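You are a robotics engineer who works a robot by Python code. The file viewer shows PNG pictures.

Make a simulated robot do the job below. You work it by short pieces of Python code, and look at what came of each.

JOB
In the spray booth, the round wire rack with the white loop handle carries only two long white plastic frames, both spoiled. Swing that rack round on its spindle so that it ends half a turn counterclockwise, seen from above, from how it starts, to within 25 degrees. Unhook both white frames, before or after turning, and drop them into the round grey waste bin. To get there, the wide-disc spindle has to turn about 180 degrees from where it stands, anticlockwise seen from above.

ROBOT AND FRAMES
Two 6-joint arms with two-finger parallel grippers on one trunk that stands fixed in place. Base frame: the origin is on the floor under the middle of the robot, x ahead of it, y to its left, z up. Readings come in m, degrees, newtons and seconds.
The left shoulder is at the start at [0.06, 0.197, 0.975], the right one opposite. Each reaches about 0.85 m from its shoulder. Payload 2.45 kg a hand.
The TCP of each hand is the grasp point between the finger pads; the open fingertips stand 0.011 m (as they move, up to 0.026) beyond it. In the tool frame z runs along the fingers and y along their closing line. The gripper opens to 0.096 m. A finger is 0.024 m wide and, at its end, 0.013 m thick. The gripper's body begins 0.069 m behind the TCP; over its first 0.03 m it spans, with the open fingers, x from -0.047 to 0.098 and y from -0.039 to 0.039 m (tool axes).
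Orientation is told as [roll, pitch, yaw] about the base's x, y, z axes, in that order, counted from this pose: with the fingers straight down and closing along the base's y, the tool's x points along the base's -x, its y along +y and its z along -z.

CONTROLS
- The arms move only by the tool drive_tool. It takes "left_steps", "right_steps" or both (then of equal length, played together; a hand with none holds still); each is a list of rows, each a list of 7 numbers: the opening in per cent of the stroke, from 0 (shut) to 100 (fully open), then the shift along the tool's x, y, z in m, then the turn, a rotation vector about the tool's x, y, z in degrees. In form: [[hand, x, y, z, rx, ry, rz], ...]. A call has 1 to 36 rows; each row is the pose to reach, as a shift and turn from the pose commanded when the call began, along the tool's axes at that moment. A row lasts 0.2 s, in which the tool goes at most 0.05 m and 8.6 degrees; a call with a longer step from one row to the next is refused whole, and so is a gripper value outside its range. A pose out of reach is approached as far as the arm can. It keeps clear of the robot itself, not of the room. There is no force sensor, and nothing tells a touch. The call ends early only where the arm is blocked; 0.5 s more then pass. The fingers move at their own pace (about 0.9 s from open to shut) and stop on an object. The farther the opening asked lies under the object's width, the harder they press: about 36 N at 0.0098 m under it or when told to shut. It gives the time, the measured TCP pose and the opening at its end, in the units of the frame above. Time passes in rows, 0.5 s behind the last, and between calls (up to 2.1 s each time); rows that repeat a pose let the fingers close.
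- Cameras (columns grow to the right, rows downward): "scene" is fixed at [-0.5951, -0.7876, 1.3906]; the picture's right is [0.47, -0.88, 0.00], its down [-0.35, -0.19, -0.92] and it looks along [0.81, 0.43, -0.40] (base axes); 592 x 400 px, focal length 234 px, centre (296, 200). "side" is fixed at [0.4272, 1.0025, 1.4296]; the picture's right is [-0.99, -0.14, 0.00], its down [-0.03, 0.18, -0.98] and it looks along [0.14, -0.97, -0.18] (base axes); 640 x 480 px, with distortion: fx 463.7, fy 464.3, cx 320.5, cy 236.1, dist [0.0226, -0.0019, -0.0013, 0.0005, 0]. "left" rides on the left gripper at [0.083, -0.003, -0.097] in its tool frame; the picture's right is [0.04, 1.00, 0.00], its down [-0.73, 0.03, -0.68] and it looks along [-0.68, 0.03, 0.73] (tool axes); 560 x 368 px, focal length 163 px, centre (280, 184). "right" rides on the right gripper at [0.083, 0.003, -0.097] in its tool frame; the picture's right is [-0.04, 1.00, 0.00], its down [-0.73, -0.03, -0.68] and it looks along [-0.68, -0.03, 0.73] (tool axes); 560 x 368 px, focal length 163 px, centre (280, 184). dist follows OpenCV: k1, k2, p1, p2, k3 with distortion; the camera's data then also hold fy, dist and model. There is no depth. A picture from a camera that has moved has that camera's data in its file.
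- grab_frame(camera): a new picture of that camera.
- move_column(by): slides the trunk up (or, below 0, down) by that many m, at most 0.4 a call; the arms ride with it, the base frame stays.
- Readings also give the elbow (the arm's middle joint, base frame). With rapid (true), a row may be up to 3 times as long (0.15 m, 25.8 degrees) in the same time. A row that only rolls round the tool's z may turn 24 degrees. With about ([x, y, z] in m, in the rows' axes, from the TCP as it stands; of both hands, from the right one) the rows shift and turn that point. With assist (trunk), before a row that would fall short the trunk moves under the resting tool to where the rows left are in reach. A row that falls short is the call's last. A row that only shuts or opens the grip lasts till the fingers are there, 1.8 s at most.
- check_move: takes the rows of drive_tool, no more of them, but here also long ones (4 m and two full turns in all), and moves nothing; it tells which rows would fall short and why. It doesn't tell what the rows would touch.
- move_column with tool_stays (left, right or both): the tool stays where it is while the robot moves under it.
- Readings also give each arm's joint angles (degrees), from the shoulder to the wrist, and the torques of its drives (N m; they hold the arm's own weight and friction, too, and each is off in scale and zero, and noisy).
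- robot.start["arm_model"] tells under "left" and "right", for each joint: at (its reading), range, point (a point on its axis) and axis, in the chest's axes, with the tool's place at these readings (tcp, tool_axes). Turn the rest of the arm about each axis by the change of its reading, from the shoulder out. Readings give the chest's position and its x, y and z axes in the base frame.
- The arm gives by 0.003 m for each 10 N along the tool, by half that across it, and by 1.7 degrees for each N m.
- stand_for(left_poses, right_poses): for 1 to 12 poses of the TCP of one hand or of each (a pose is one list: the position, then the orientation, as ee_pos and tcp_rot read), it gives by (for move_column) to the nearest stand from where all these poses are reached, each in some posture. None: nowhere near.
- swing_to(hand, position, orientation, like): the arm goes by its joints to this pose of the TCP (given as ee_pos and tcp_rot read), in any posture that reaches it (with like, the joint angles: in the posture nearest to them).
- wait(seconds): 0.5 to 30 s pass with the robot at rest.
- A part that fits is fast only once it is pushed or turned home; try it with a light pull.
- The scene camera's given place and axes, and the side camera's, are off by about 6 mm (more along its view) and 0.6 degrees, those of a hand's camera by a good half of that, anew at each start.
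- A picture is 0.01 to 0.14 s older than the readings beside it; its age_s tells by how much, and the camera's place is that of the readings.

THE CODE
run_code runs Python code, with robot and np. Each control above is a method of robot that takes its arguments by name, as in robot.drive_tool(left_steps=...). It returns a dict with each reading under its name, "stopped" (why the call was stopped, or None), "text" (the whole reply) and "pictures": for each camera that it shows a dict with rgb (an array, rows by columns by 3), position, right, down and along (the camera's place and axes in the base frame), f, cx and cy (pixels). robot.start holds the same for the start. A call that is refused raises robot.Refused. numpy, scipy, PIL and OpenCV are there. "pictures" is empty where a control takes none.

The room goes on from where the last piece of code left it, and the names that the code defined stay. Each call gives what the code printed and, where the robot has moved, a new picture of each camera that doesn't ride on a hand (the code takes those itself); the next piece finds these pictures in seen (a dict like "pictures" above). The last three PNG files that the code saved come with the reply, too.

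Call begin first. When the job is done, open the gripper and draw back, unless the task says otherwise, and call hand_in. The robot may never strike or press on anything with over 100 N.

Request:
begin()

```text
The code runs in /workdir/runs/start0.
time: 0.0
left_ee_pos: [0.4147, 0.1975, 1.2063]
left_tcp_rot: [0.1, 0.0, 0.1]
left_width: 0.096
left_joint angles: [-23.8, 15.2, 0.0, 58.8, -20.0, 113.0, 17.1]
left_joint torques: [-4.02, -8.6, 1.04, -6.2, 0.17, 0.04, 0.09]
left_elbow: [0.1717, 0.2599, 1.2862]
right_ee_pos: [0.4137, -0.1972, 1.2063]
right_tcp_rot: [-0.1, 0.0, 0.0]
right_width: 0.0961
right_joint angles: [-23.8, 15.3, 0.0, 58.5, -19.9, 113.2, 17.0]
right_joint torques: [-4.8, -5.57, -0.56, -5.01, -0.06, -0.04, -0.03]
right_elbow: [0.1714, -0.2571, 1.2877]
trunk travel left (down, up): [-0.45, 0.14]
chest position: [0.001, 0.0009, 0.9738]
chest axes: [[1.0, 0.0, -0.0005], [0.0, 1.0, 0.0], [0.0005, 0.0, 1.0]]
at 0 s; pictures: scene, side
```

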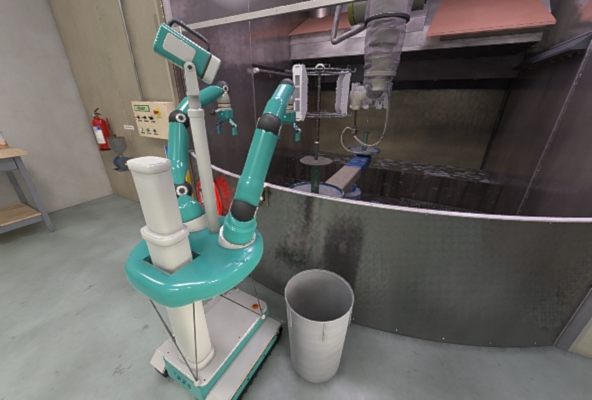

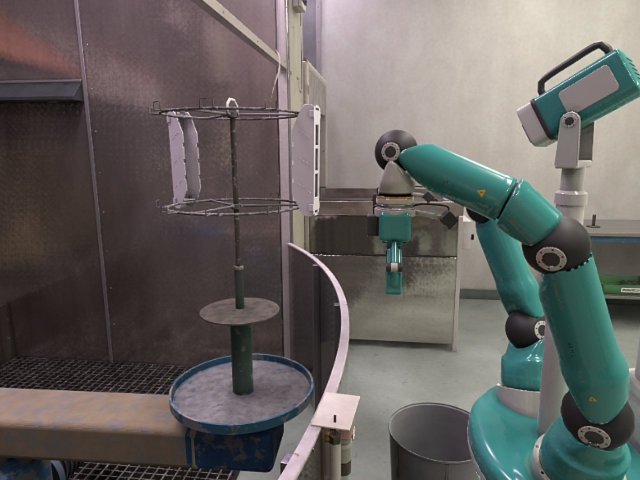

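```python
from PIL import Image
import cv2, json
print(robot.start.keys())
print(robot.start['arm_model'])
P=robot.start['pictures']
for k,v in P.items():
    print(k,{a:b for a,b in v.items() if a!='rgb'})
def save(img,name,box=None,s=1):
    im=Image.fromarray(np.asarray(img).astype(np.uint8))
    if box: im=im.crop(box)
    if s!=1: im=im.resize((int(im.width*s),int(im.height*s)),Image.BICUBIC)
    im.save(name)
save(P['side']['rgb'],'a.png',(130,70,370,250),5)
save(P['scene']['rgb'],'b.png',(230,40,410,220),6)
l=robot.grab_frame(camera='left'); r=robot.grab_frame(camera='right')
print(l['text'])
save(np.vstack([l['pictures']['left']['rgb'],r['pictures']['right']['rgb']]),'c.png',s=1.5)
```

```text
dict_keys(['stopped', 'text', 'time', 'left_ee_pos', 'left_tcp_rot', 'left_width', 'left_joint angles', 'left_joint torques', 'left_elbow', 'right_ee_pos', 'right_tcp_rot', 'right_width', 'right_joint angles', 'right_joint torques', 'right_elbow', 'trunk travel left (down, up)', 'chest position', 'chest axes', 'pictures', 'arm_model'])
{'left': {'at': [-23.81, 15.17, 0.0, 58.83, -20.03, 113.03, 17.09], 'range': [[-129.0, 129.0], [-84.0, 118.0], [0.0, 0.0], [2.0, 147.0], [-164.0, 164.0], [-115.0, 115.0], [-172.0, 172.0]], 'point': [[0.0596, 0.143, -0.147], [0.0595, 0.1972, 0.0015], [0.0835, 0.2205, 0.0962], [0.1709, 0.2586, 0.3133], [0.2422, 0.2494, 0.3798], [0.4127, 0.197, 0.4558], [0.4128, 0.1971, 0.3858]], 'axis': [[-0.0005, 0.3429, 0.9394], [0.4038, 0.8594, -0.3135], [0.0, 0.0, 0.0], [0.4038, 0.8594, -0.3135], [-0.8793, 0.27, -0.3924], [0.2929, 0.9561, 0.0016], [-0.0017, -0.0011, 1.0]], 'slides': [False, False, False, False, False, False, False], 'tcp': [0.4131, 0.1973, 0.2342], 'tool_axes': [[-1.0, -0.001, -0.0017], [-0.001, 1.0, 0.0011], [0.0017, 0.0011, -1.0]]}, 'right':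 {'at': [-23.78, 15.29, 0.0, 58.53, -19.95, 113.24, 16.98], 'range': [[-129.0, 129.0], [-84.0, 118.0], [0.0, 0.0], [2.0, 147.0], [-164.0, 164.0], [-115.0, 115.0], [-172.0, 172.0]], 'point': [[0.0596, -0.143, -0.147], [0.0595, -0.1972, 0.0015], [0.0837, -0.2204, 0.0962], [0.1715, -0.2583, 0.3131], [0.2426, -0.2493, 0.3798], [0.413, -0.1973, 0.4564], [0.413, -0.1972, 0.3864]], 'axis': [[0.0005, 0.3429, -0.9394], [-0.4034, 0.8596, 0.3136], [0.0, 0.0, 0.0], [-0.4034, 0.8596, 0.3136], [0.8786, 0.2682, 0.3951], [-0.2921, 0.9564, 0.0002], [0.0005, 0.0004, -1.0]], 'slides': [False, False, False, False, False, False, False], 'tcp': [0.4131, -0.1972, 0.2348], 'tool_axes': [[-1.0, 0.0, -0.0005], [0.0, 1.0, 0.0003], [0.0005, 0.0004, -1.0]]}}
scene {'position': array([-0.5951, -0.7876,  1.3906]), 'right': array([ 0.4744, -0.8803,  0.    ]), 'down': array([-0.3526, -0.19  , -0.9163]), 'along': array([ 0.8066,  0.4347, -0.4005]), 'f': 233.8, 'cx': 296.0, 'cy': 200.0, 'age_s': 0.064}
right {'position': array([ 0.3312, -0.1935,  1.3029]), 'right': array([0.0401, 0.9992, 0.0014]), 'down': array([ 0.7335, -0.0304,  0.679 ]), 'along': array([ 0.6785, -0.0261, -0.7341]), 'f': 162.6, 'cx': 280.0, 'cy': 184.0, 'age_s': 0.048}
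left {'position': array([0.3309, 0.1946, 1.3019]), 'right': array([-0.0419,  0.9992,  0.0017]), 'down': array([0.7328, 0.0295, 0.6798]), 'along': array([ 0.6792,  0.0297, -0.7334]), 'f': 162.6, 'cx': 280.0, 'cy': 184.0, 'age_s': 0.029}
side {'position': array([0.4272, 1.0025, 1.4296]), 'right': array([-0.9903, -0.1391,  0.    ]), 'down': array([-0.0255,  0.1818, -0.983 ]), 'along': array([ 0.1367, -0.9735, -0.1835]), 'f': 463.7, 'cx': 320.5, 'cy': 236.1, 'fy': 464.3, 'dist': array([ 0.0226, -0.0019, -0.0013,  0.0005,  0.    ]), 'model': 'radial', 'age_s': 0.106}
taken
at 0 s; pictures: a.png, b.png, c.png
```

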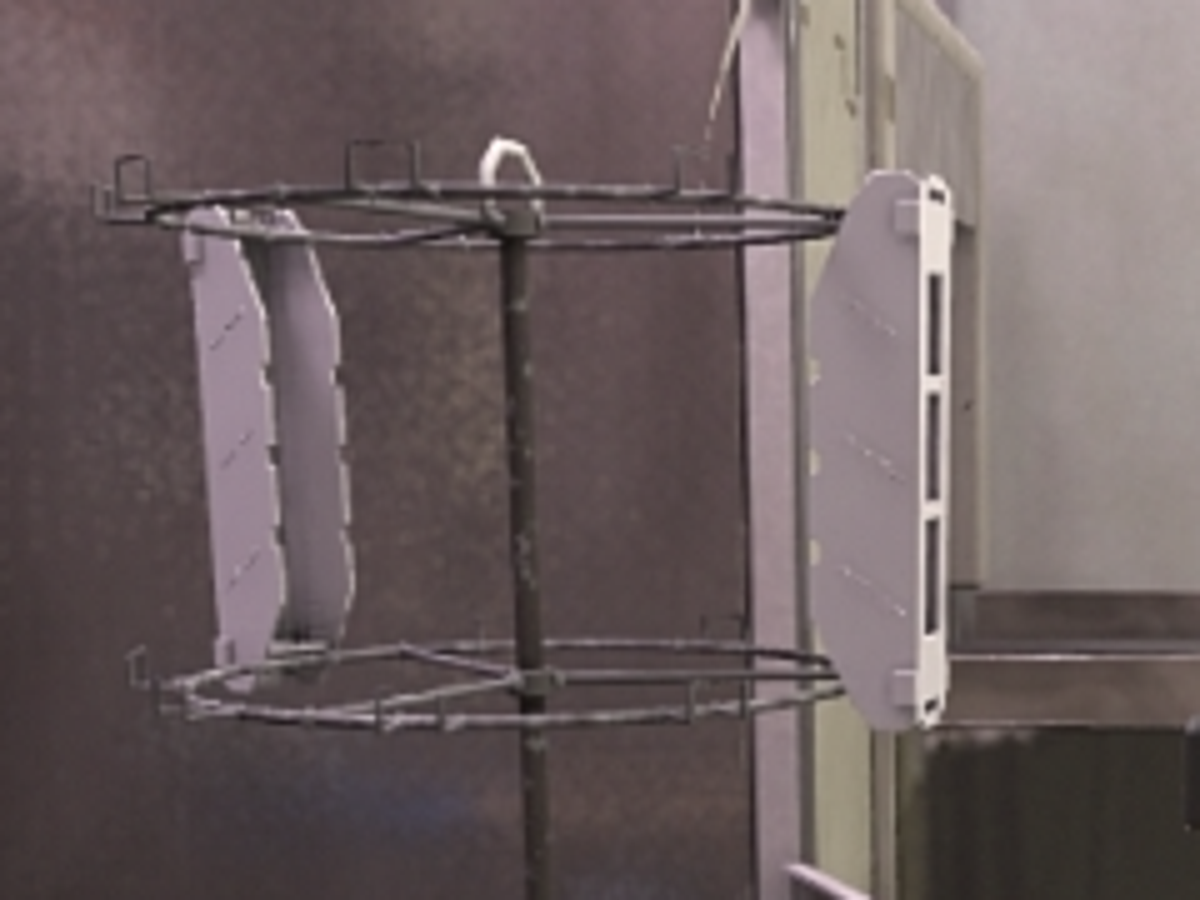

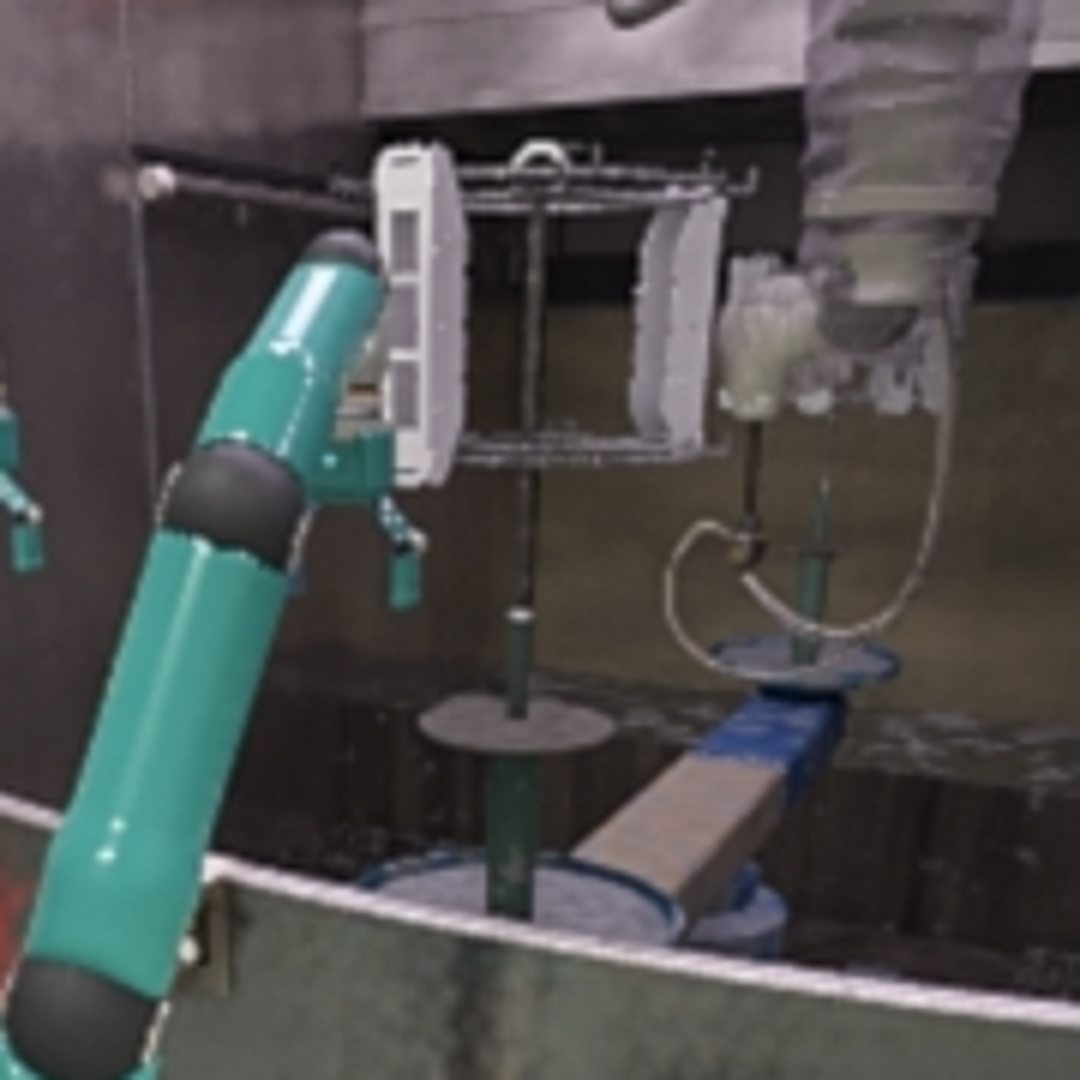

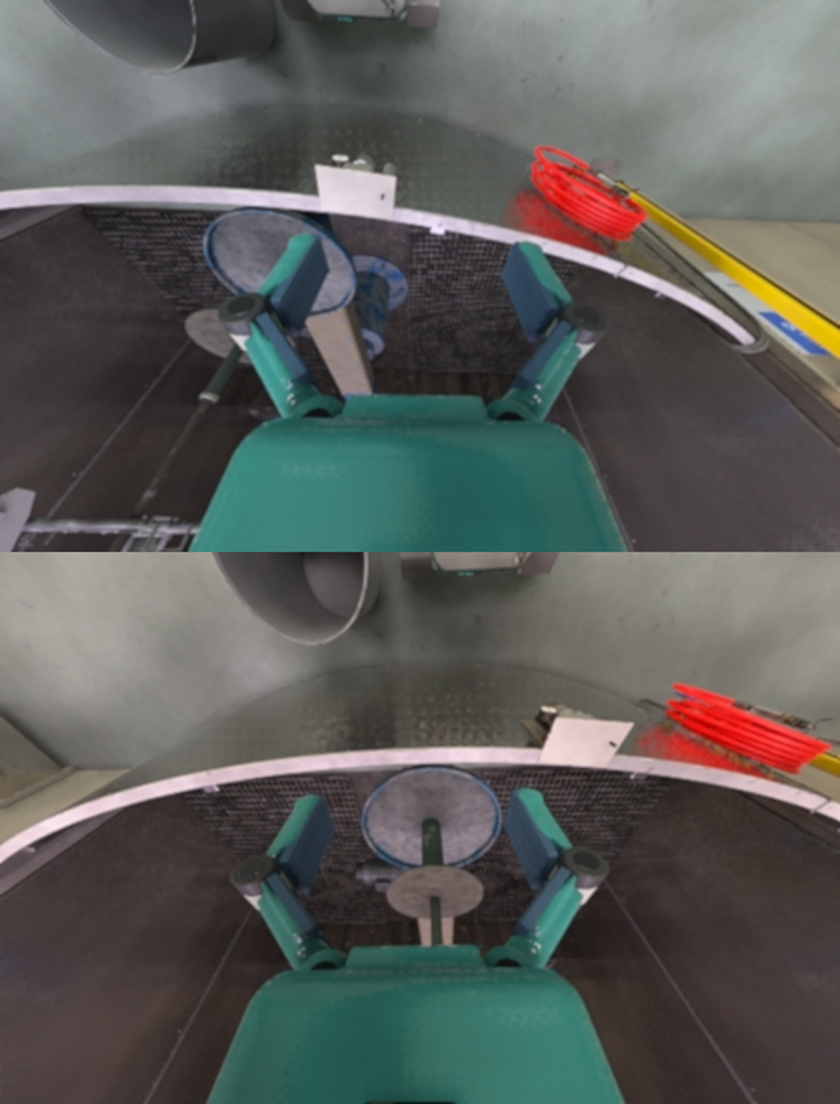

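```python
from scipy.spatial.transform import Rotation as Rot
np.set_printoptions(precision=4,suppress=True,linewidth=150)
def ray(c,u,v):
    x=(u-c['cx'])/c['f']; y=(v-c['cy'])/c.get('fy',c['f'])
    if 'dist' in c:
        K=np.array([[c['f'],0,c['cx']],[0,c['fy'],c['cy']],[0,0,1]])
        x,y=cv2.undistortPoints(np.array([[[u,v]]],float),K,np.array(c['dist'],float))[0,0]
    d=np.array(c['along'])+x*np.array(c['right'])+y*np.array(c['down'])
    return np.array(c['position']),d/np.linalg.norm(d)
def proj(c,p):
    p=np.atleast_2d(p)-np.array(c['position'])
    z=p@np.array(c['along']); x=p@np.array(c['right'])/z; y=p@np.array(c['down'])/z
    if 'dist' in c:
        k1,k2,p1,p2,k3=c['dist']; r2=x*x+y*y; g=1+k1*r2+k2*r2*r2+k3*r2**3
        x,y=x*g+2*p1*x*y+p2*(r2+2*x*x), y*g+p1*(r2+2*y*y)+2*p2*x*y
    return np.stack([x*c['f']+c['cx'],y*c.get('fy',c['f'])+c['cy']],-1).squeeze()
def tri(*obs):
    A=np.zeros((3,3));b=np.zeros(3);rs=[]
    for c,u,v in obs:
        o,d=ray(c,u,v);M=np.eye(3)-np.outer(d,d);A+=M;b+=M@o;rs.append((o,M))
    p=np.linalg.solve(A,b)
    return p,[round(float(np.linalg.norm(M@(p-o))),4) for o,M in rs]
def onz(c,u,v,z):
    o,d=ray(c,u,v);return o+d*(z-o[2])/d[2]
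S0=P['side'];C0=P['scene'];L0=l['pictures']['left'];R0=r['pictures']['right']
sd=lambda x,y:(S0,130+x/5,70+y/5)
sc=lambda x,y:(C0,230+x/6,40+y/6)
print('hub top',tri(sd(512,220),sc(540,190)))
print('loop top',tri(sd(508,142),sc(540,147)))
print('hub low',tri(sd(532,680),sc(530,447)))
print('collar',tri((S0,238.5,267),sc(520,613),(L0,210/1.5,396/1.5)))
print('disc',tri((S0,239.5,311),sc(517,722),(R0,435/1.5,(893-552)/1.5)))
print('wide disc',tri((S0,243,391),(R0,431/1.5,(822-552)/1.5)))
print('near frame top front',tri(sd(935,180),sc(402,152)))
print('near frame bot front',tri(sd(930,722),sc(412,483)))
print('far frame top',tri(sd(235,210),sc(705,195)))
print('far frame bot',tri(sd(270,680),sc(680,460)))
for z in [0.4,0.5,0.55,0.6,0.65,0.7]:
    print(z,onz(C0,319,294,z),onz(S0,435,432,z))
print(onz(C0,318,368,0))
save(P['side']['rgb'],'a.png',(150,240,510,480),3)
save(P['scene']['rgb'],'b.png',(200,150,440,400),4)
```

```text
hub top (array([ 0.821 , -0.1824,  1.5234]), [0.0055, 0.0055])
loop top (array([ 0.821 , -0.1808,  1.5605]), [0.0045, 0.0045])
hub low (array([ 0.8195, -0.1808,  1.2891]), [0.0072, 0.0072])
collar (array([ 0.8184, -0.1756,  1.1217]), [0.0052, 0.0064, 0.0012])
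disc (array([ 0.8191, -0.1766,  0.9986]), [0.0071, 0.0097, 0.0035])
wide disc (array([ 0.8172, -0.179 ,  0.7514]), [0.0004, 0.0004])
near frame top front (array([ 0.5972, -0.1514,  1.5365]), [0.0041, 0.0041])
near frame bot front (array([ 0.6024, -0.158 ,  1.2716]), [0.0048, 0.0048])
far frame top (array([ 1.017 , -0.2845,  1.5338]), [0.0017, 0.0017])
far frame bot (array([ 1.0109, -0.2808,  1.2709]), [0.0043, 0.0043])
0.4 [ 0.3216 -0.4375  0.4   ] [ 0.2247 -0.6043  0.4   ]
0.5 [ 0.229  -0.4729  0.5   ] [ 0.2444 -0.4482  0.5   ]
0.55 [ 0.1828 -0.4906  0.55  ] [ 0.2542 -0.3702  0.55  ]
0.6 [ 0.1365 -0.5082  0.6   ] [ 0.264  -0.2922  0.6   ]
0.65 [ 0.0902 -0.5259  0.65  ] [ 0.2739 -0.2141  0.65  ]
0.7 [ 0.0439 -0.5436  0.7   ] [ 0.2837 -0.1361  0.7   ]
[ 0.19   -0.5048  0.    ]
at 0 s; pictures: a.png, b.png
```

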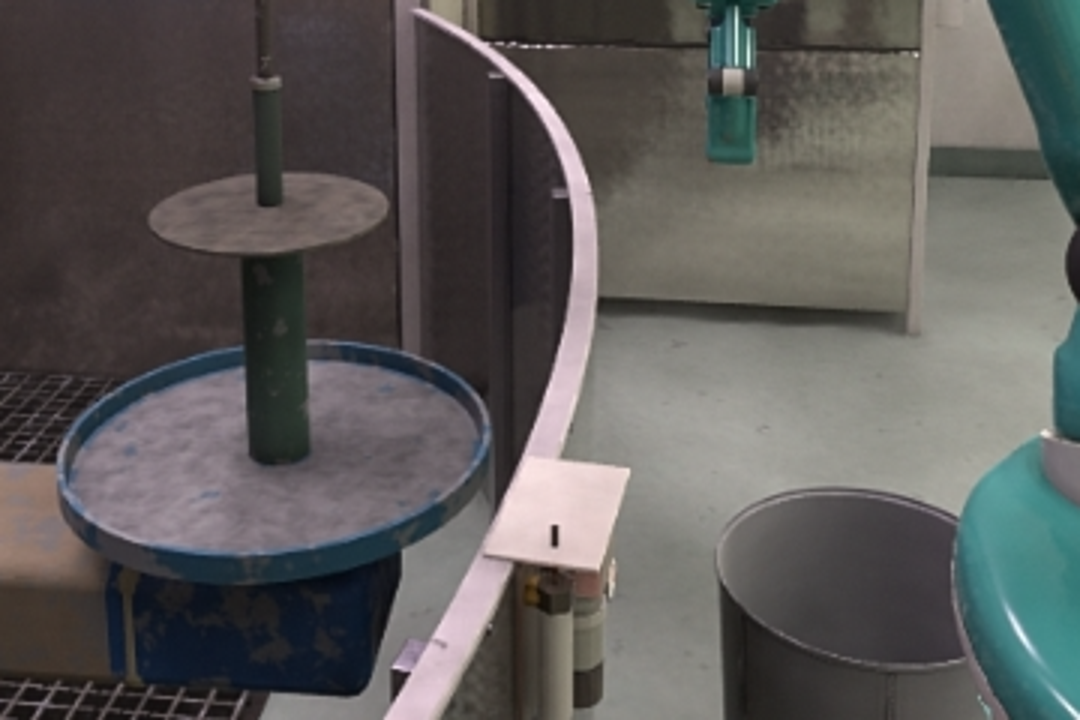

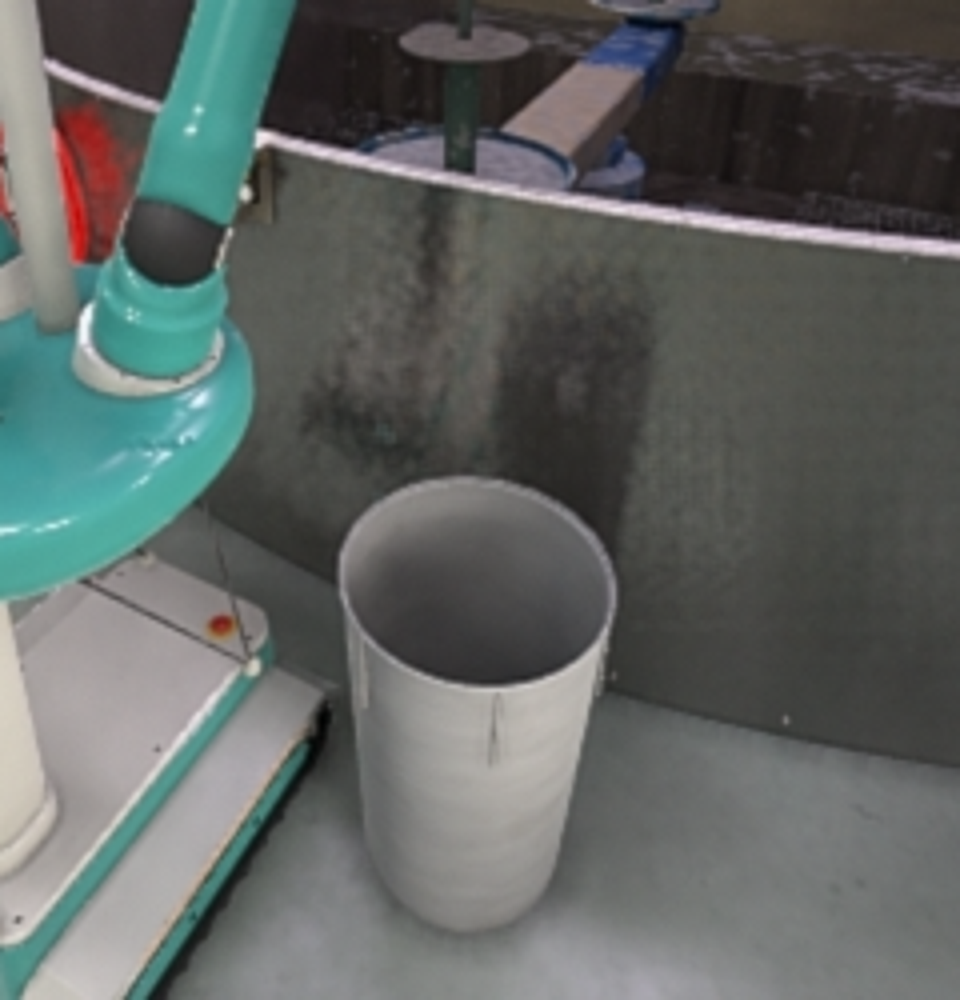

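```python
from scipy.optimize import least_squares
AM=robot.start['arm_model']
R_DOWN=np.diag([-1.,1,-1])
def rpy2R(rpy): return Rot.from_euler('xyz',rpy,degrees=True).as_matrix()@R_DOWN
def R2rpy(R): return Rot.from_matrix(R@R_DOWN.T).as_euler('xyz',degrees=True)
def fk(h,q,chest,pts=False):
    m=AM[h];R=np.eye(3);t=np.zeros(3);ps=[]
    for i in range(7):
        p=np.array(m['point'][i]);a=np.array(m['axis'][i])
        ps.append(R@p+t+chest)
        if np.linalg.norm(a)<.5: continue
        Ri=Rot.from_rotvec(a/np.linalg.norm(a)*np.radians(q[i]-m['at'][i])).as_matrix()
        t=R@(p-Ri@p)+t;R=R@Ri
    pos=R@np.array(m['tcp'])+t+chest;Rt=R@np.array(m['tool_axes']).T
    return (pos,Rt,np.array(ps)) if pts else (pos,Rt)
IDX=[0,1,3,4,5,6]
def ik(h,pos,R,chest,q0,lim=True):
    rg=np.array(AM[h]['range'])[IDX]
    def full(x):
        q=np.zeros(7);q[IDX]=x;return q
    def f(x):
        p,Rt=fk(h,full(x),chest);return np.r_[(p-pos)*100,Rot.from_matrix(R.T@Rt).as_rotvec()*20]
    x0=np.clip(np.array(q0,float)[IDX],rg[:,0]+.1,rg[:,1]-.1)
    s=least_squares(f,x0,bounds=(rg[:,0],rg[:,1]),max_nfev=60)
    return full(s.x),np.linalg.norm(s.fun)
def ik_all(h,pos,R,chest,n=14):
    rg=np.array(AM[h]['range']);out=[];rs=np.random.RandomState(0)
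    for i in range(n):
        q,e=ik(h,np.array(pos),R,chest,rs.uniform(rg[:,0],rg[:,1]+1e-9)*.7)
        if e<.05 and not any(np.abs(q-o).max()<2 for o in out): out.append(q)
    return out
def Rzx(z,x):
    z=np.array(z,float);z/=np.linalg.norm(z);x=np.array(x,float);x-=z*(x@z);x/=np.linalg.norm(x)
    return np.stack([x,np.cross(z,x),z],1)
chest=np.array(robot.start['chest position'])
print(fk('right',robot.start['right_joint angles'],chest))
for dz in [0,0.12]:
  for name,R in [('camdown',Rzx([1,0,0],[0,0,-1])),('camup',Rzx([1,0,0],[0,0,1]))]:
    for p in [[.5,-.16,1.4],[.62,-.16,1.4],[.62,-.16,1.45]]:
        print(dz,name,p);
        for q in ik_all('right',p,R,chest+[0,0,dz]): print('    ',q.round(0))
```

```text
(array([ 0.4142, -0.196 ,  1.2087]), array([[-1.    , -0.0002,  0.0014],
       [-0.0002,  1.    ,  0.0015],
       [-0.0014,  0.0014, -1.    ]]))
0 camdown [0.5, -0.16, 1.4]
     [-39.  -6.   0.  93. -86.  40.  65.]
     [ -39.   -6.    0.   93.   93.  -40. -115.]
0 camdown [0.62, -0.16, 1.4]
     [-28.  12.   0.  72. -79.  29.  57.]
     [ -28.   12.    0.   72.  101.  -29. -123.]
0 camdown [0.62, -0.16, 1.45]
     [-30.  17.   0.  55. -62.  35.  37.]
     [ -30.   17.    0.   55.  118.  -35. -143.]
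0 camup [0.5, -0.16, 1.4]
     [ -39.   -6.    0.   93.  -86.   40. -115.]
     [-39.  -6.   0.  93.  94. -40.  65.]
0 camup [0.62, -0.16, 1.4]
     [ -28.   12.    0.   72.  -79.   29. -123.]
     [-28.  12.   0.  72. 101. -29.  57.]
0 camup [0.62, -0.16, 1.45]
     [ -30.   17.    0.   55.  -62.   35. -144.]
     [-30.  17.   0.  55. 118. -35.  37.]
0.12 camdown [0.5, -0.16, 1.4]
     [ -32.  -10.    0.  119. -118.   37.  104.]
     [-32. -10.   0. 119.  62. -37. -76.]
0.12 camdown [0.62, -0.16, 1.4]
     [ -22.    8.    0.   99. -126.   28.  110.]
     [-22.   8.   0. 100.  54. -28. -70.]
0.12 camdown [0.62, -0.16, 1.45]
     [ -25.    9.    0.   90. -107.   26.   89.]
     [-25.   9.   0.  90.  73. -26. -91.]
0.12 camup [0.5, -0.16, 1.4]
     [ -32.  -10.    0.  119. -118.   37.  -77.]
     [-32. -10.   0. 119.  62. -37. 104.]
0.12 camup [0.62, -0.16, 1.4]
     [ -22.    8.    0.   99. -126.   28.  -70.]
     [-22.   8.   0.  99.  54. -28. 110.]
0.12 camup [0.62, -0.16, 1.45]
     [ -25.    9.    0.   90. -107.   26.  -91.]
     [-25.   9.   0.  90.  73. -26.  89.]
at 0 s; pictures: none, as the robot has not moved
```

```python
ST={k:v for k,v in robot.start.items() if k not in('pictures','arm_model')}
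GR={'left':100,'right':100}
def upd(o):
    for k,v in o.items():
        if k not in('pictures',): ST[k]=v
    return o
def pose(h): return np.array(ST[h+'_ee_pos'],float),rpy2R(ST[h+'_tcp_rot'])
def show(h):
    print('t',ST['time'],h,np.array(ST[h+'_ee_pos']),'rot',ST[h+'_tcp_rot'],'w',ST[h+'_width'],'q',ST[h+'_joint angles'],'tq',ST[h+'_joint torques'],'chest',ST['chest position'],'stopped',ST.get('stopped'))
def interp(p0,R0,p1,R1,dl=.03,da=7):
    rv=Rot.from_matrix(R0.T@R1).as_rotvec()
    n=max(1,int(np.ceil(max(np.linalg.norm(p1-p0)/dl,np.degrees(np.linalg.norm(rv))/da))))
    return [(p0+(p1-p0)*i/n,R0@Rot.from_rotvec(rv*i/n).as_matrix()) for i in range(1,n+1)]
def rows_of(p0,R0,path,g):
    return [[float(g)]+[float(x) for x in R0.T@(p-p0)]+[float(x) for x in Rot.from_matrix(R0.T@R).as_rotvec(degrees=True)] for p,R in path]
def mkpath(h,way,dl=.03,da=7,base=None):
    p,R=base if base else pose(h);path=[]
    for p1,R1 in way:
        p1=p if p1 is None else np.array(p1,float);R1=R if R1 is None else R1
        path+=interp(p,R,p1,R1,dl,da);p,R=p1,R1
    return path
def sim(h,path,every=3,dz=0,q=None):
    q=np.array(ST[h+'_joint angles'] if q is None else q);ch=np.array(ST['chest position'])+[0,0,dz]
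    for i,(p,R) in enumerate(path):
        q1,e=ik(h,p,R,ch,q);j=np.abs(q1-q).max();q=q1
        if i%every==0 or i==len(path)-1 or e>.1 or j>20: print(i,p.round(3),q.round(0),'err',round(e,2),'jump',round(j))
    return q
def run(h,path,g=None,base=None,verbose=True):
    if g is not None: GR[h]=g
    p0,R0=base if base else pose(h)
    while path:
        n=min(36,len(path))
        while Rot.from_matrix(R0.T@path[n-1][1]).magnitude()>np.radians(170) : n-=1
        part,path=path[:n],path[n:]
        o=upd(robot.drive_tool(**{h+'_steps':rows_of(p0,R0,part,GR[h])}))
        if o['stopped']: print('STOPPED',o['text']);break
        p0,R0=part[-1]
    if verbose: show(h)
    return o
def go(h,pos=None,R=None,g=None,dl=.03,da=7,base=None): return run(h,mkpath(h,[(pos,R)],dl,da,base),g,base)
def grab(c): return robot.grab_frame(camera=c)['pictures'][c]
RDN=Rzx([1,0,0],[0,0,-1]);RUP=Rzx([1,0,0],[0,0,1])
path=mkpath('right',[([.47,-.16,1.36],RDN)])
sim('right',path)
p0,R0_=pose('right')
print(robot.check_move(right_steps=rows_of(p0,R0_,path,100))['text'])
```

```text
0 [ 0.418 -0.194  1.218] [-26.  12.   0.  62. -22. 107.  18.] err 0.0 jump 6
3 [ 0.431 -0.186  1.254] [-33.   3.   0.  72. -31.  90.  24.] err 0.0 jump 6
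6 [ 0.444 -0.177  1.289] [-39.  -5.   0.  84. -43.  72.  33.] err 0.0 jump 6
9 [ 0.457 -0.169  1.325] [-42. -10.   0.  96. -62.  54.  48.] err 0.0 jump 8
12 [ 0.47 -0.16  1.36] [-41. -12.   0. 107. -95.  42.  76.] err 0.0 jump 13
every row is in reach
at 0 s; pictures: scene, side
```

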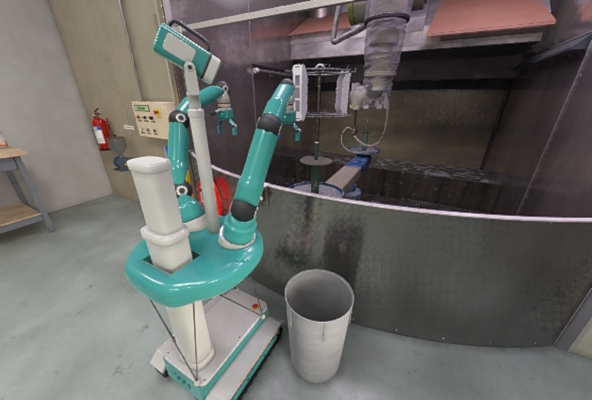

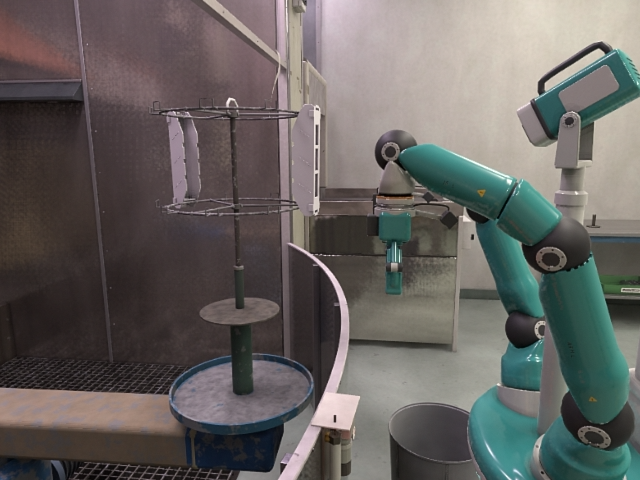

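```python
run('right',path)
R1=grab('right');save(R1['rgb'][::-1,::-1],'a.png',s=2.5)
```

```text
t 3.7 right [ 0.4697 -0.1603  1.3615] rot [12.2, -89.8, -12.3] w 0.0961 q [-41.8, -12.1, 0.0, 105.6, -93.7, 42.0, 75.1] tq [-2.72, -0.68, -0.71, -7.01, -1.1, -0.39, -0.03] chest [0.0009, 0.0009, 0.9738] stopped None
at 4 s; pictures: scene, side, a.png
```

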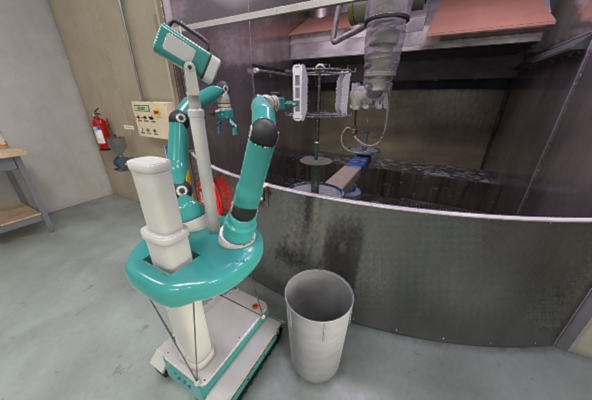

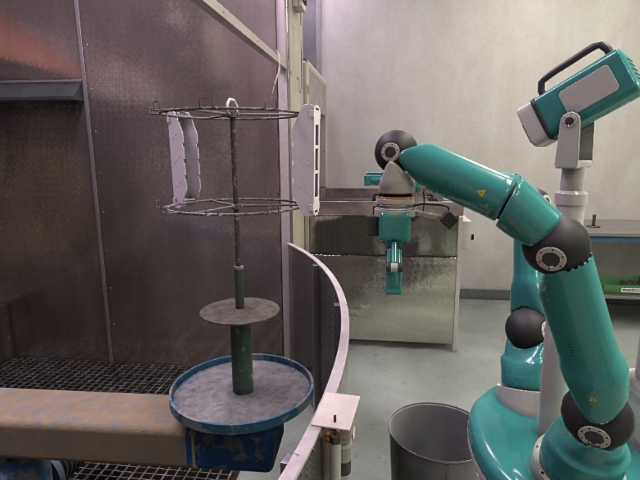

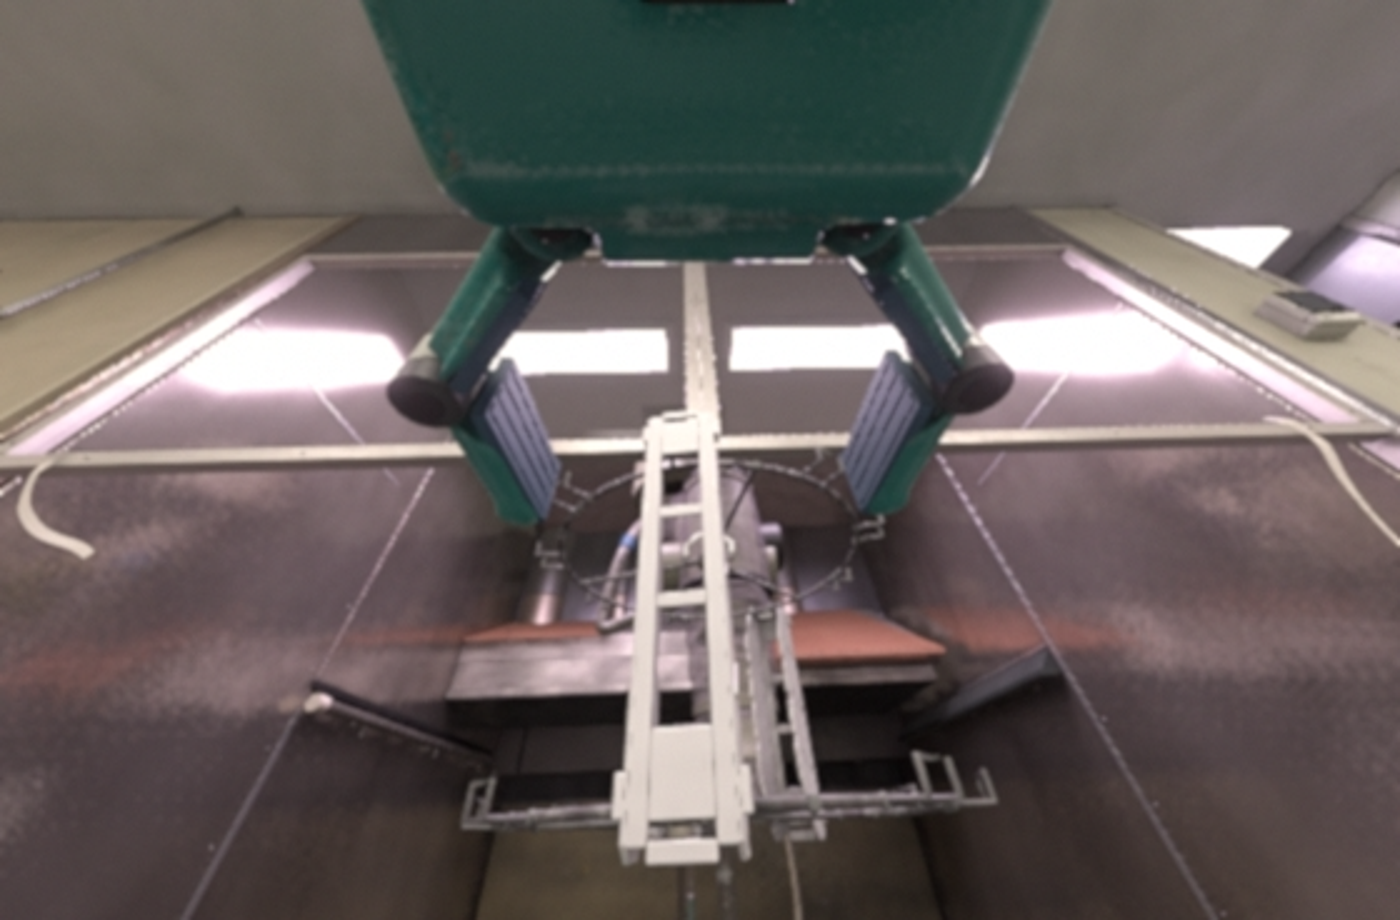

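```python
save(R1['rgb'][::-1,::-1],'a.png',(200,150,380,360),5)
print({a:b for a,b in R1.items() if a!='rgb'})
chest=np.array(ST['chest position'])
for dz in [0,0.12]:
  for name,p,R in [('side',[.62,0.0,1.5],Rzx([0.5,-1,0],[0,0,1])),('side2',[.68,0.02,1.55],Rzx([0.3,-1,0.3],[0,0,1])),('side3',[.60,-0.05,1.55],Rzx([0.6,-1,0.3],[0,0,1]))]:
        print(dz,name,p);
        for q in ik_all('left',p,R,chest+[0,0,dz]): print('    ',q.round(0))
```

```text
{'position': array([ 0.3724, -0.1571,  1.2798]), 'right': array([0.0036, 0.9992, 0.0399]), 'down': array([-0.6762, -0.0269,  0.7362]), 'along': array([ 0.7367, -0.0295,  0.6756]), 'f': 162.6, 'cx': 280.0, 'cy': 184.0, 'age_s': 0.026}
0 side [0.62, 0.0, 1.5]
0 side2 [0.68, 0.02, 1.55]
0 side3 [0.6, -0.05, 1.55]
0.12 side [0.62, 0.0, 1.5]
     [-17.  36.   0.  35.  53.  58. 119.]
     [ -17.   36.    0.   35. -127.  -58.  -61.]
0.12 side2 [0.68, 0.02, 1.55]
0.12 side3 [0.6, -0.05, 1.55]
     [-25.  30.   0.  51.  73.  37.  99.]
     [ -25.   30.    0.   51. -107.  -37.  -81.]
at 4 s; pictures: a.png
```

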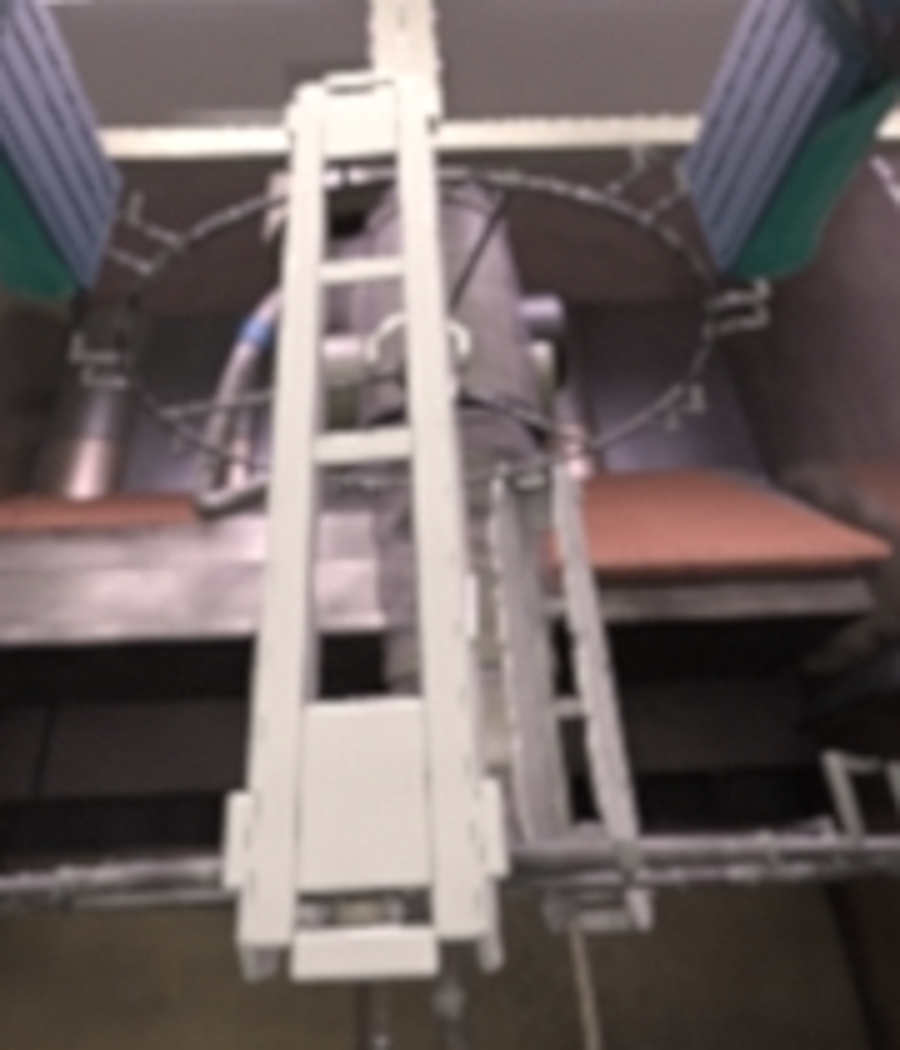

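```python
upd(robot.move_column(by=0.12));show('right')
p,R=pose('right')
RZ=lambda a:Rot.from_euler('z',a,degrees=True).as_matrix()
RY=lambda a:Rot.from_euler('y',a,degrees=True).as_matrix()
RX=lambda a:Rot.from_euler('x',a,degrees=True).as_matrix()
for s in(1,-1):
    path=mkpath('right',[(None,RDN@RZ(90*s)),(None,RUP)],da=20)
    print(s);sim('right',path)
```

```text
t 5.7 right [ 0.4695 -0.1614  1.4808] rot [19.9, -89.8, -20.0] w 0.0961 q [-41.8, -12.1, 0.0, 105.8, -93.8, 42.1, 75.3] tq [-2.8, -0.17, -0.59, -7.01, -1.12, -0.39, -0.04] chest [0.0004, 0.0005, 1.0932] stopped None
1
0 [ 0.47  -0.161  1.481] [-41. -12.   0. 106. -94.  42.  94.] err 0.0 jump 18
3 [ 0.47  -0.161  1.481] [-41. -12.   0. 106. -94.  42. 148.] err 0.0 jump 18
5 [ 0.47  -0.161  1.481] [-41. -12.   0. 102. -84.  40. 172.] err 1.52 jump 10
6 [ 0.47  -0.161  1.481] [-37. -13.   0.  98. -68.  36. 172.] err 3.66 jump 16
7 [ 0.47  -0.161  1.481] [-30. -14.   0.  97. -50.  27. 172.] err 5.39 jump 18
8 [ 0.47  -0.161  1.481] [-23. -16.   0. 101. -31.  15. 172.] err 6.5 jump 19
9 [ 0.47  -0.161  1.481] [-19. -17.   0. 107. -12.   4. 172.] err 6.98 jump 19
-1
0 [ 0.47  -0.161  1.481] [-41. -12.   0. 106. -94.  42.  58.] err 0.0 jump 18
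3 [ 0.47  -0.161  1.481] [-41. -12.   0. 106. -94.  42.   4.] err 0.0 jump 18
6 [ 0.47  -0.161  1.481] [-41. -12.   0. 106. -94.  42. -50.] err 0.0 jump 18
9 [ 0.47  -0.161  1.481] [ -41.  -12.    0.  106.  -94.   42. -104.] err 0.0 jump 18
at 6 s; pictures: scene, side
```

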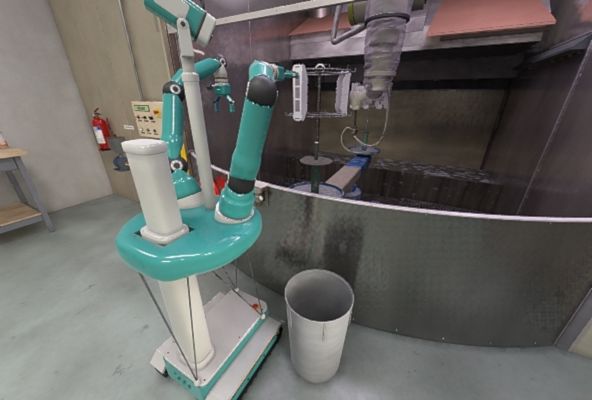

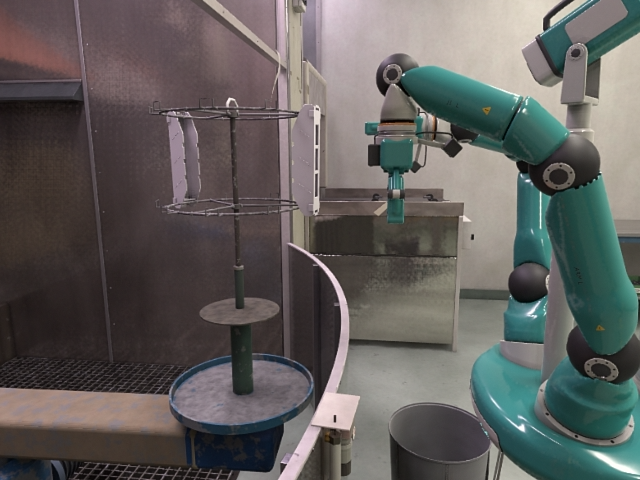

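```python
R2=grab('right')
run('right',mkpath('right',[(None,RDN@RZ(-90)),(None,RUP)],da=8.2))
go('right',[.54,-.16,1.48],RUP)
R3=grab('right')
go('right',[.54,-.16,1.59],RUP)
R4=grab('right')
save(R3['rgb'],'a.png',s=2.5);save(R4['rgb'],'b.png',s=2.5)
```

```text
t 11.1 right [ 0.4689 -0.16    1.4815] rot [-133.3, 89.8, 46.9] w 0.0961 q [-41.6, -12.2, 0.0, 105.9, -94.3, 41.4, -104.2] tq [-2.37, -0.73, -0.82, -6.87, -1.09, -0.48, -0.04] chest [0.0001, 0.0006, 1.0933] stopped None
t 12.3 right [ 0.5411 -0.1613  1.48  ] rot [-167.5, 89.9, 12.5] w 0.0961 q [-32.8, -2.5, 0.0, 96.6, -96.5, 33.0, -102.4] tq [-3.52, -3.01, -0.63, -6.6, -1.13, -0.36, 0.0] chest [0.0006, -0.0009, 1.0947] stopped None
t 13.6 right [ 0.5393 -0.1596  1.5895] rot [18.0, 90.0, -161.9] w 0.0961 q [-38.8, 5.9, 0.0, 65.7, -68.4, 42.4, -138.2] tq [-3.64, -3.48, -0.7, -5.68, -0.96, -1.21, 0.01] chest [0.0008, 0.001, 1.0935] stopped None
at 14 s; pictures: scene, side, a.png, b.png
```

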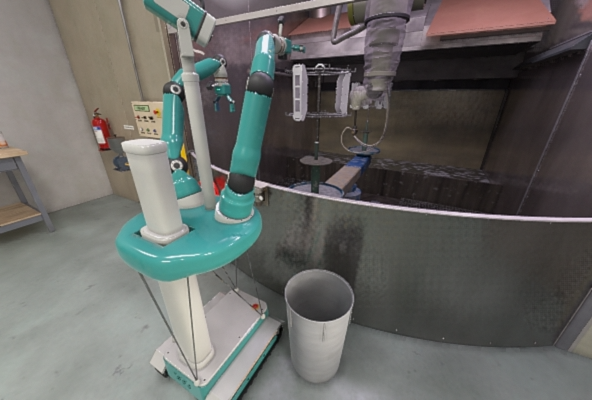

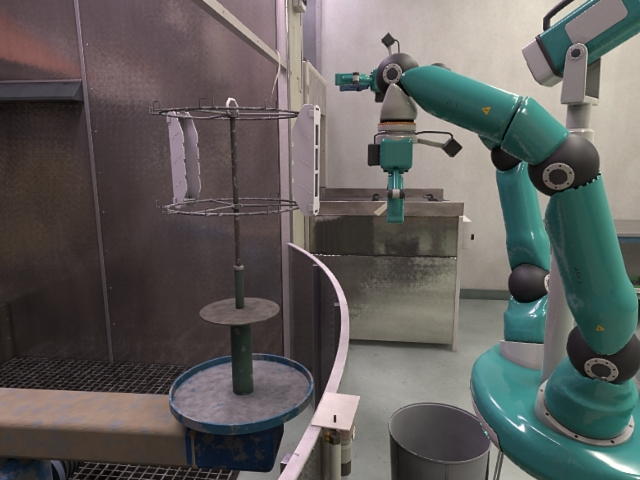

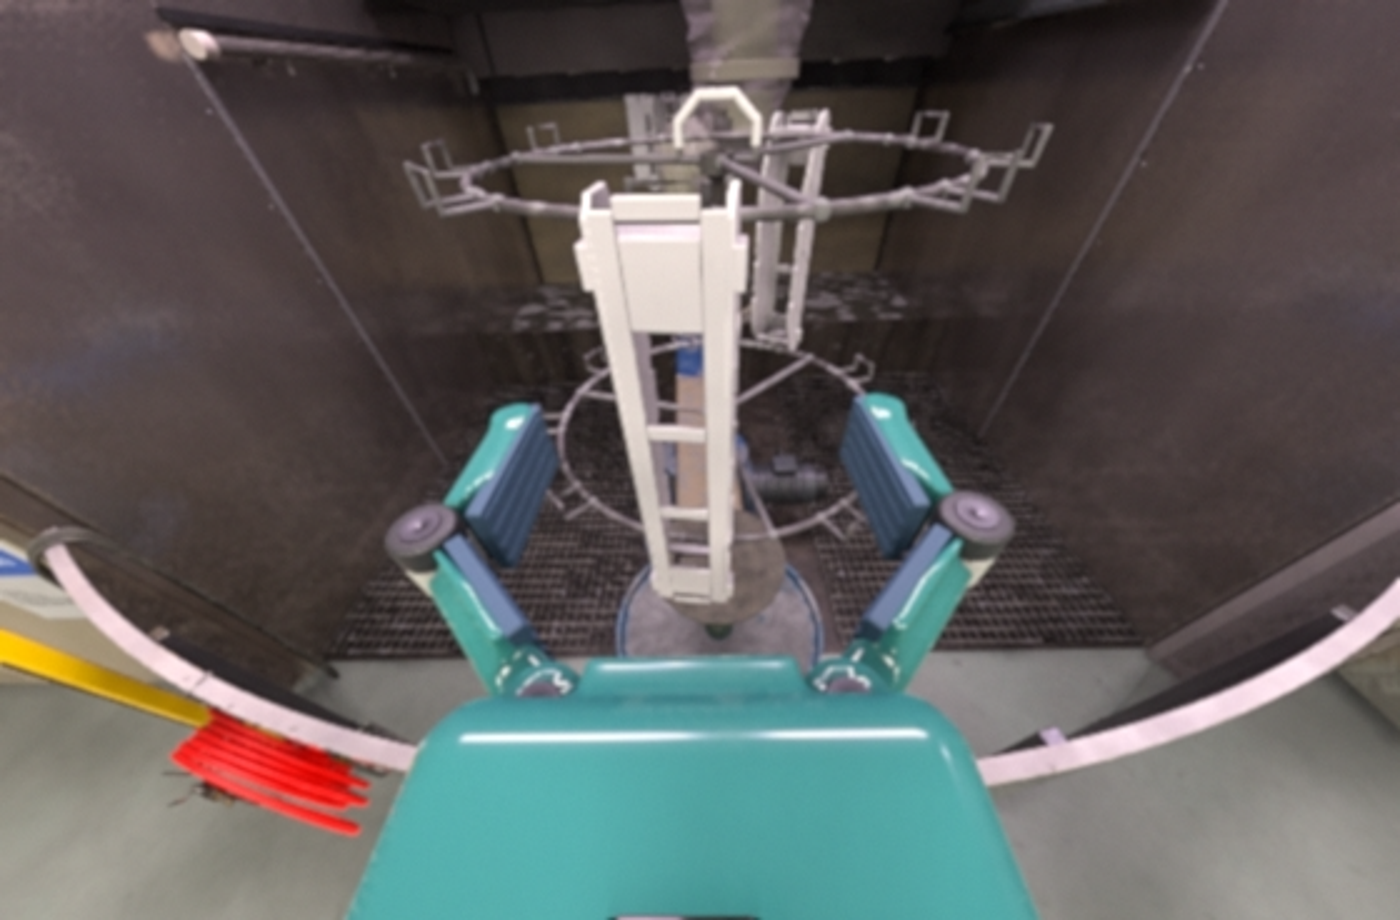

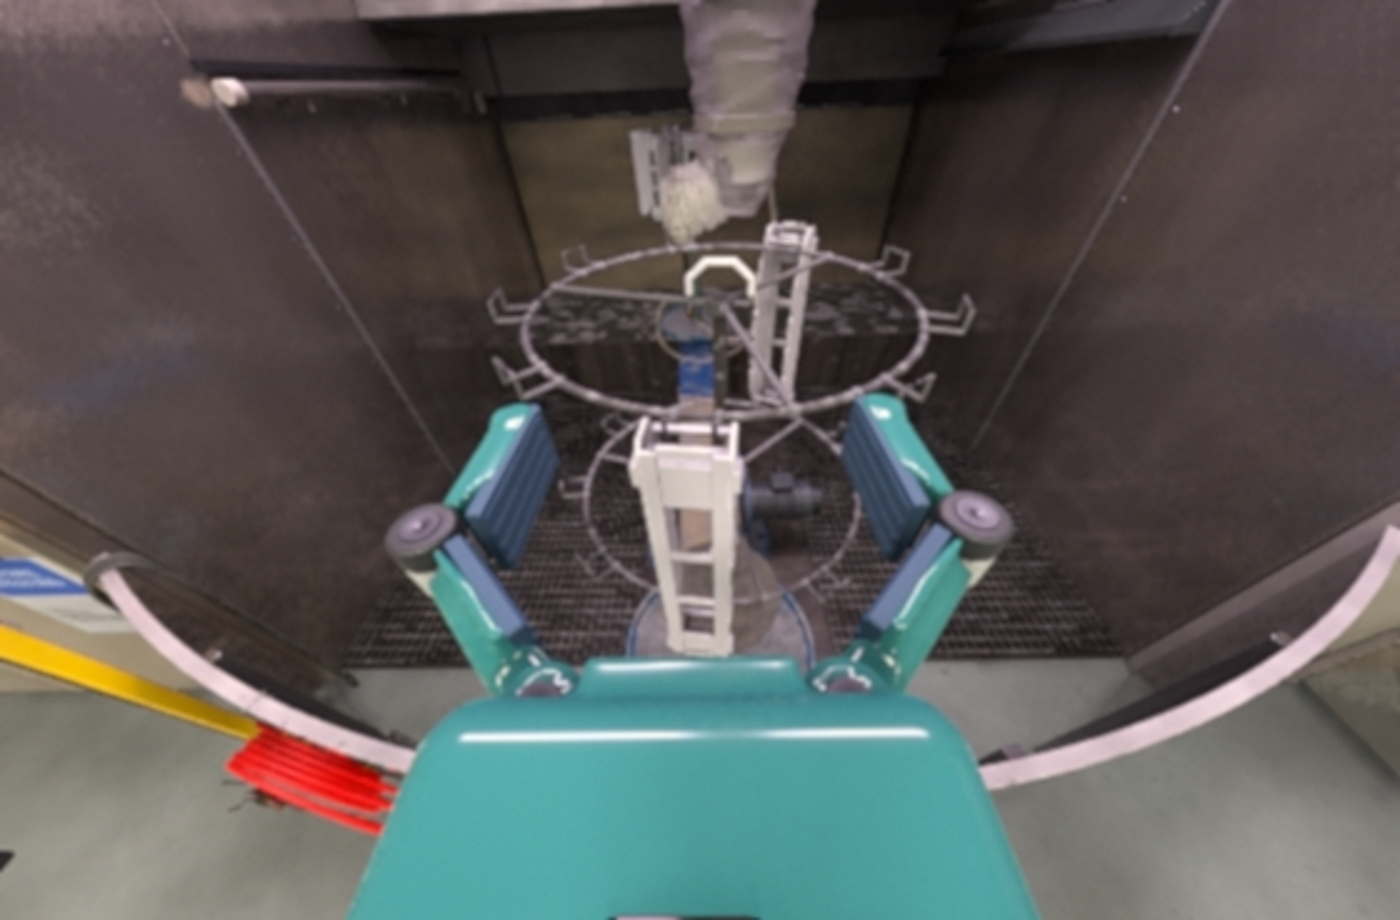

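```python
save(R4['rgb'],'a.png',(240,150,310,210),14)
go('right',[.60,-.16,1.595],RUP)
R5=grab('right')
save(R5['rgb'],'b.png',(230,170,320,270),10)
save(R5['rgb'],'c.png',s=2.5)
```

```text
t 14.8 right [ 0.5991 -0.1609  1.597 ] rot [165.7, 89.9, -14.3] w 0.0961 q [-33.0, 17.4, 0.0, 48.0, -57.5, 40.3, -150.0] tq [-5.15, -5.83, -0.6, -5.09, -0.74, -1.33, 0.04] chest [-0.0005, -0.0006, 1.094] stopped None
at 15 s; pictures: scene, side, a.png, b.png, c.png
```

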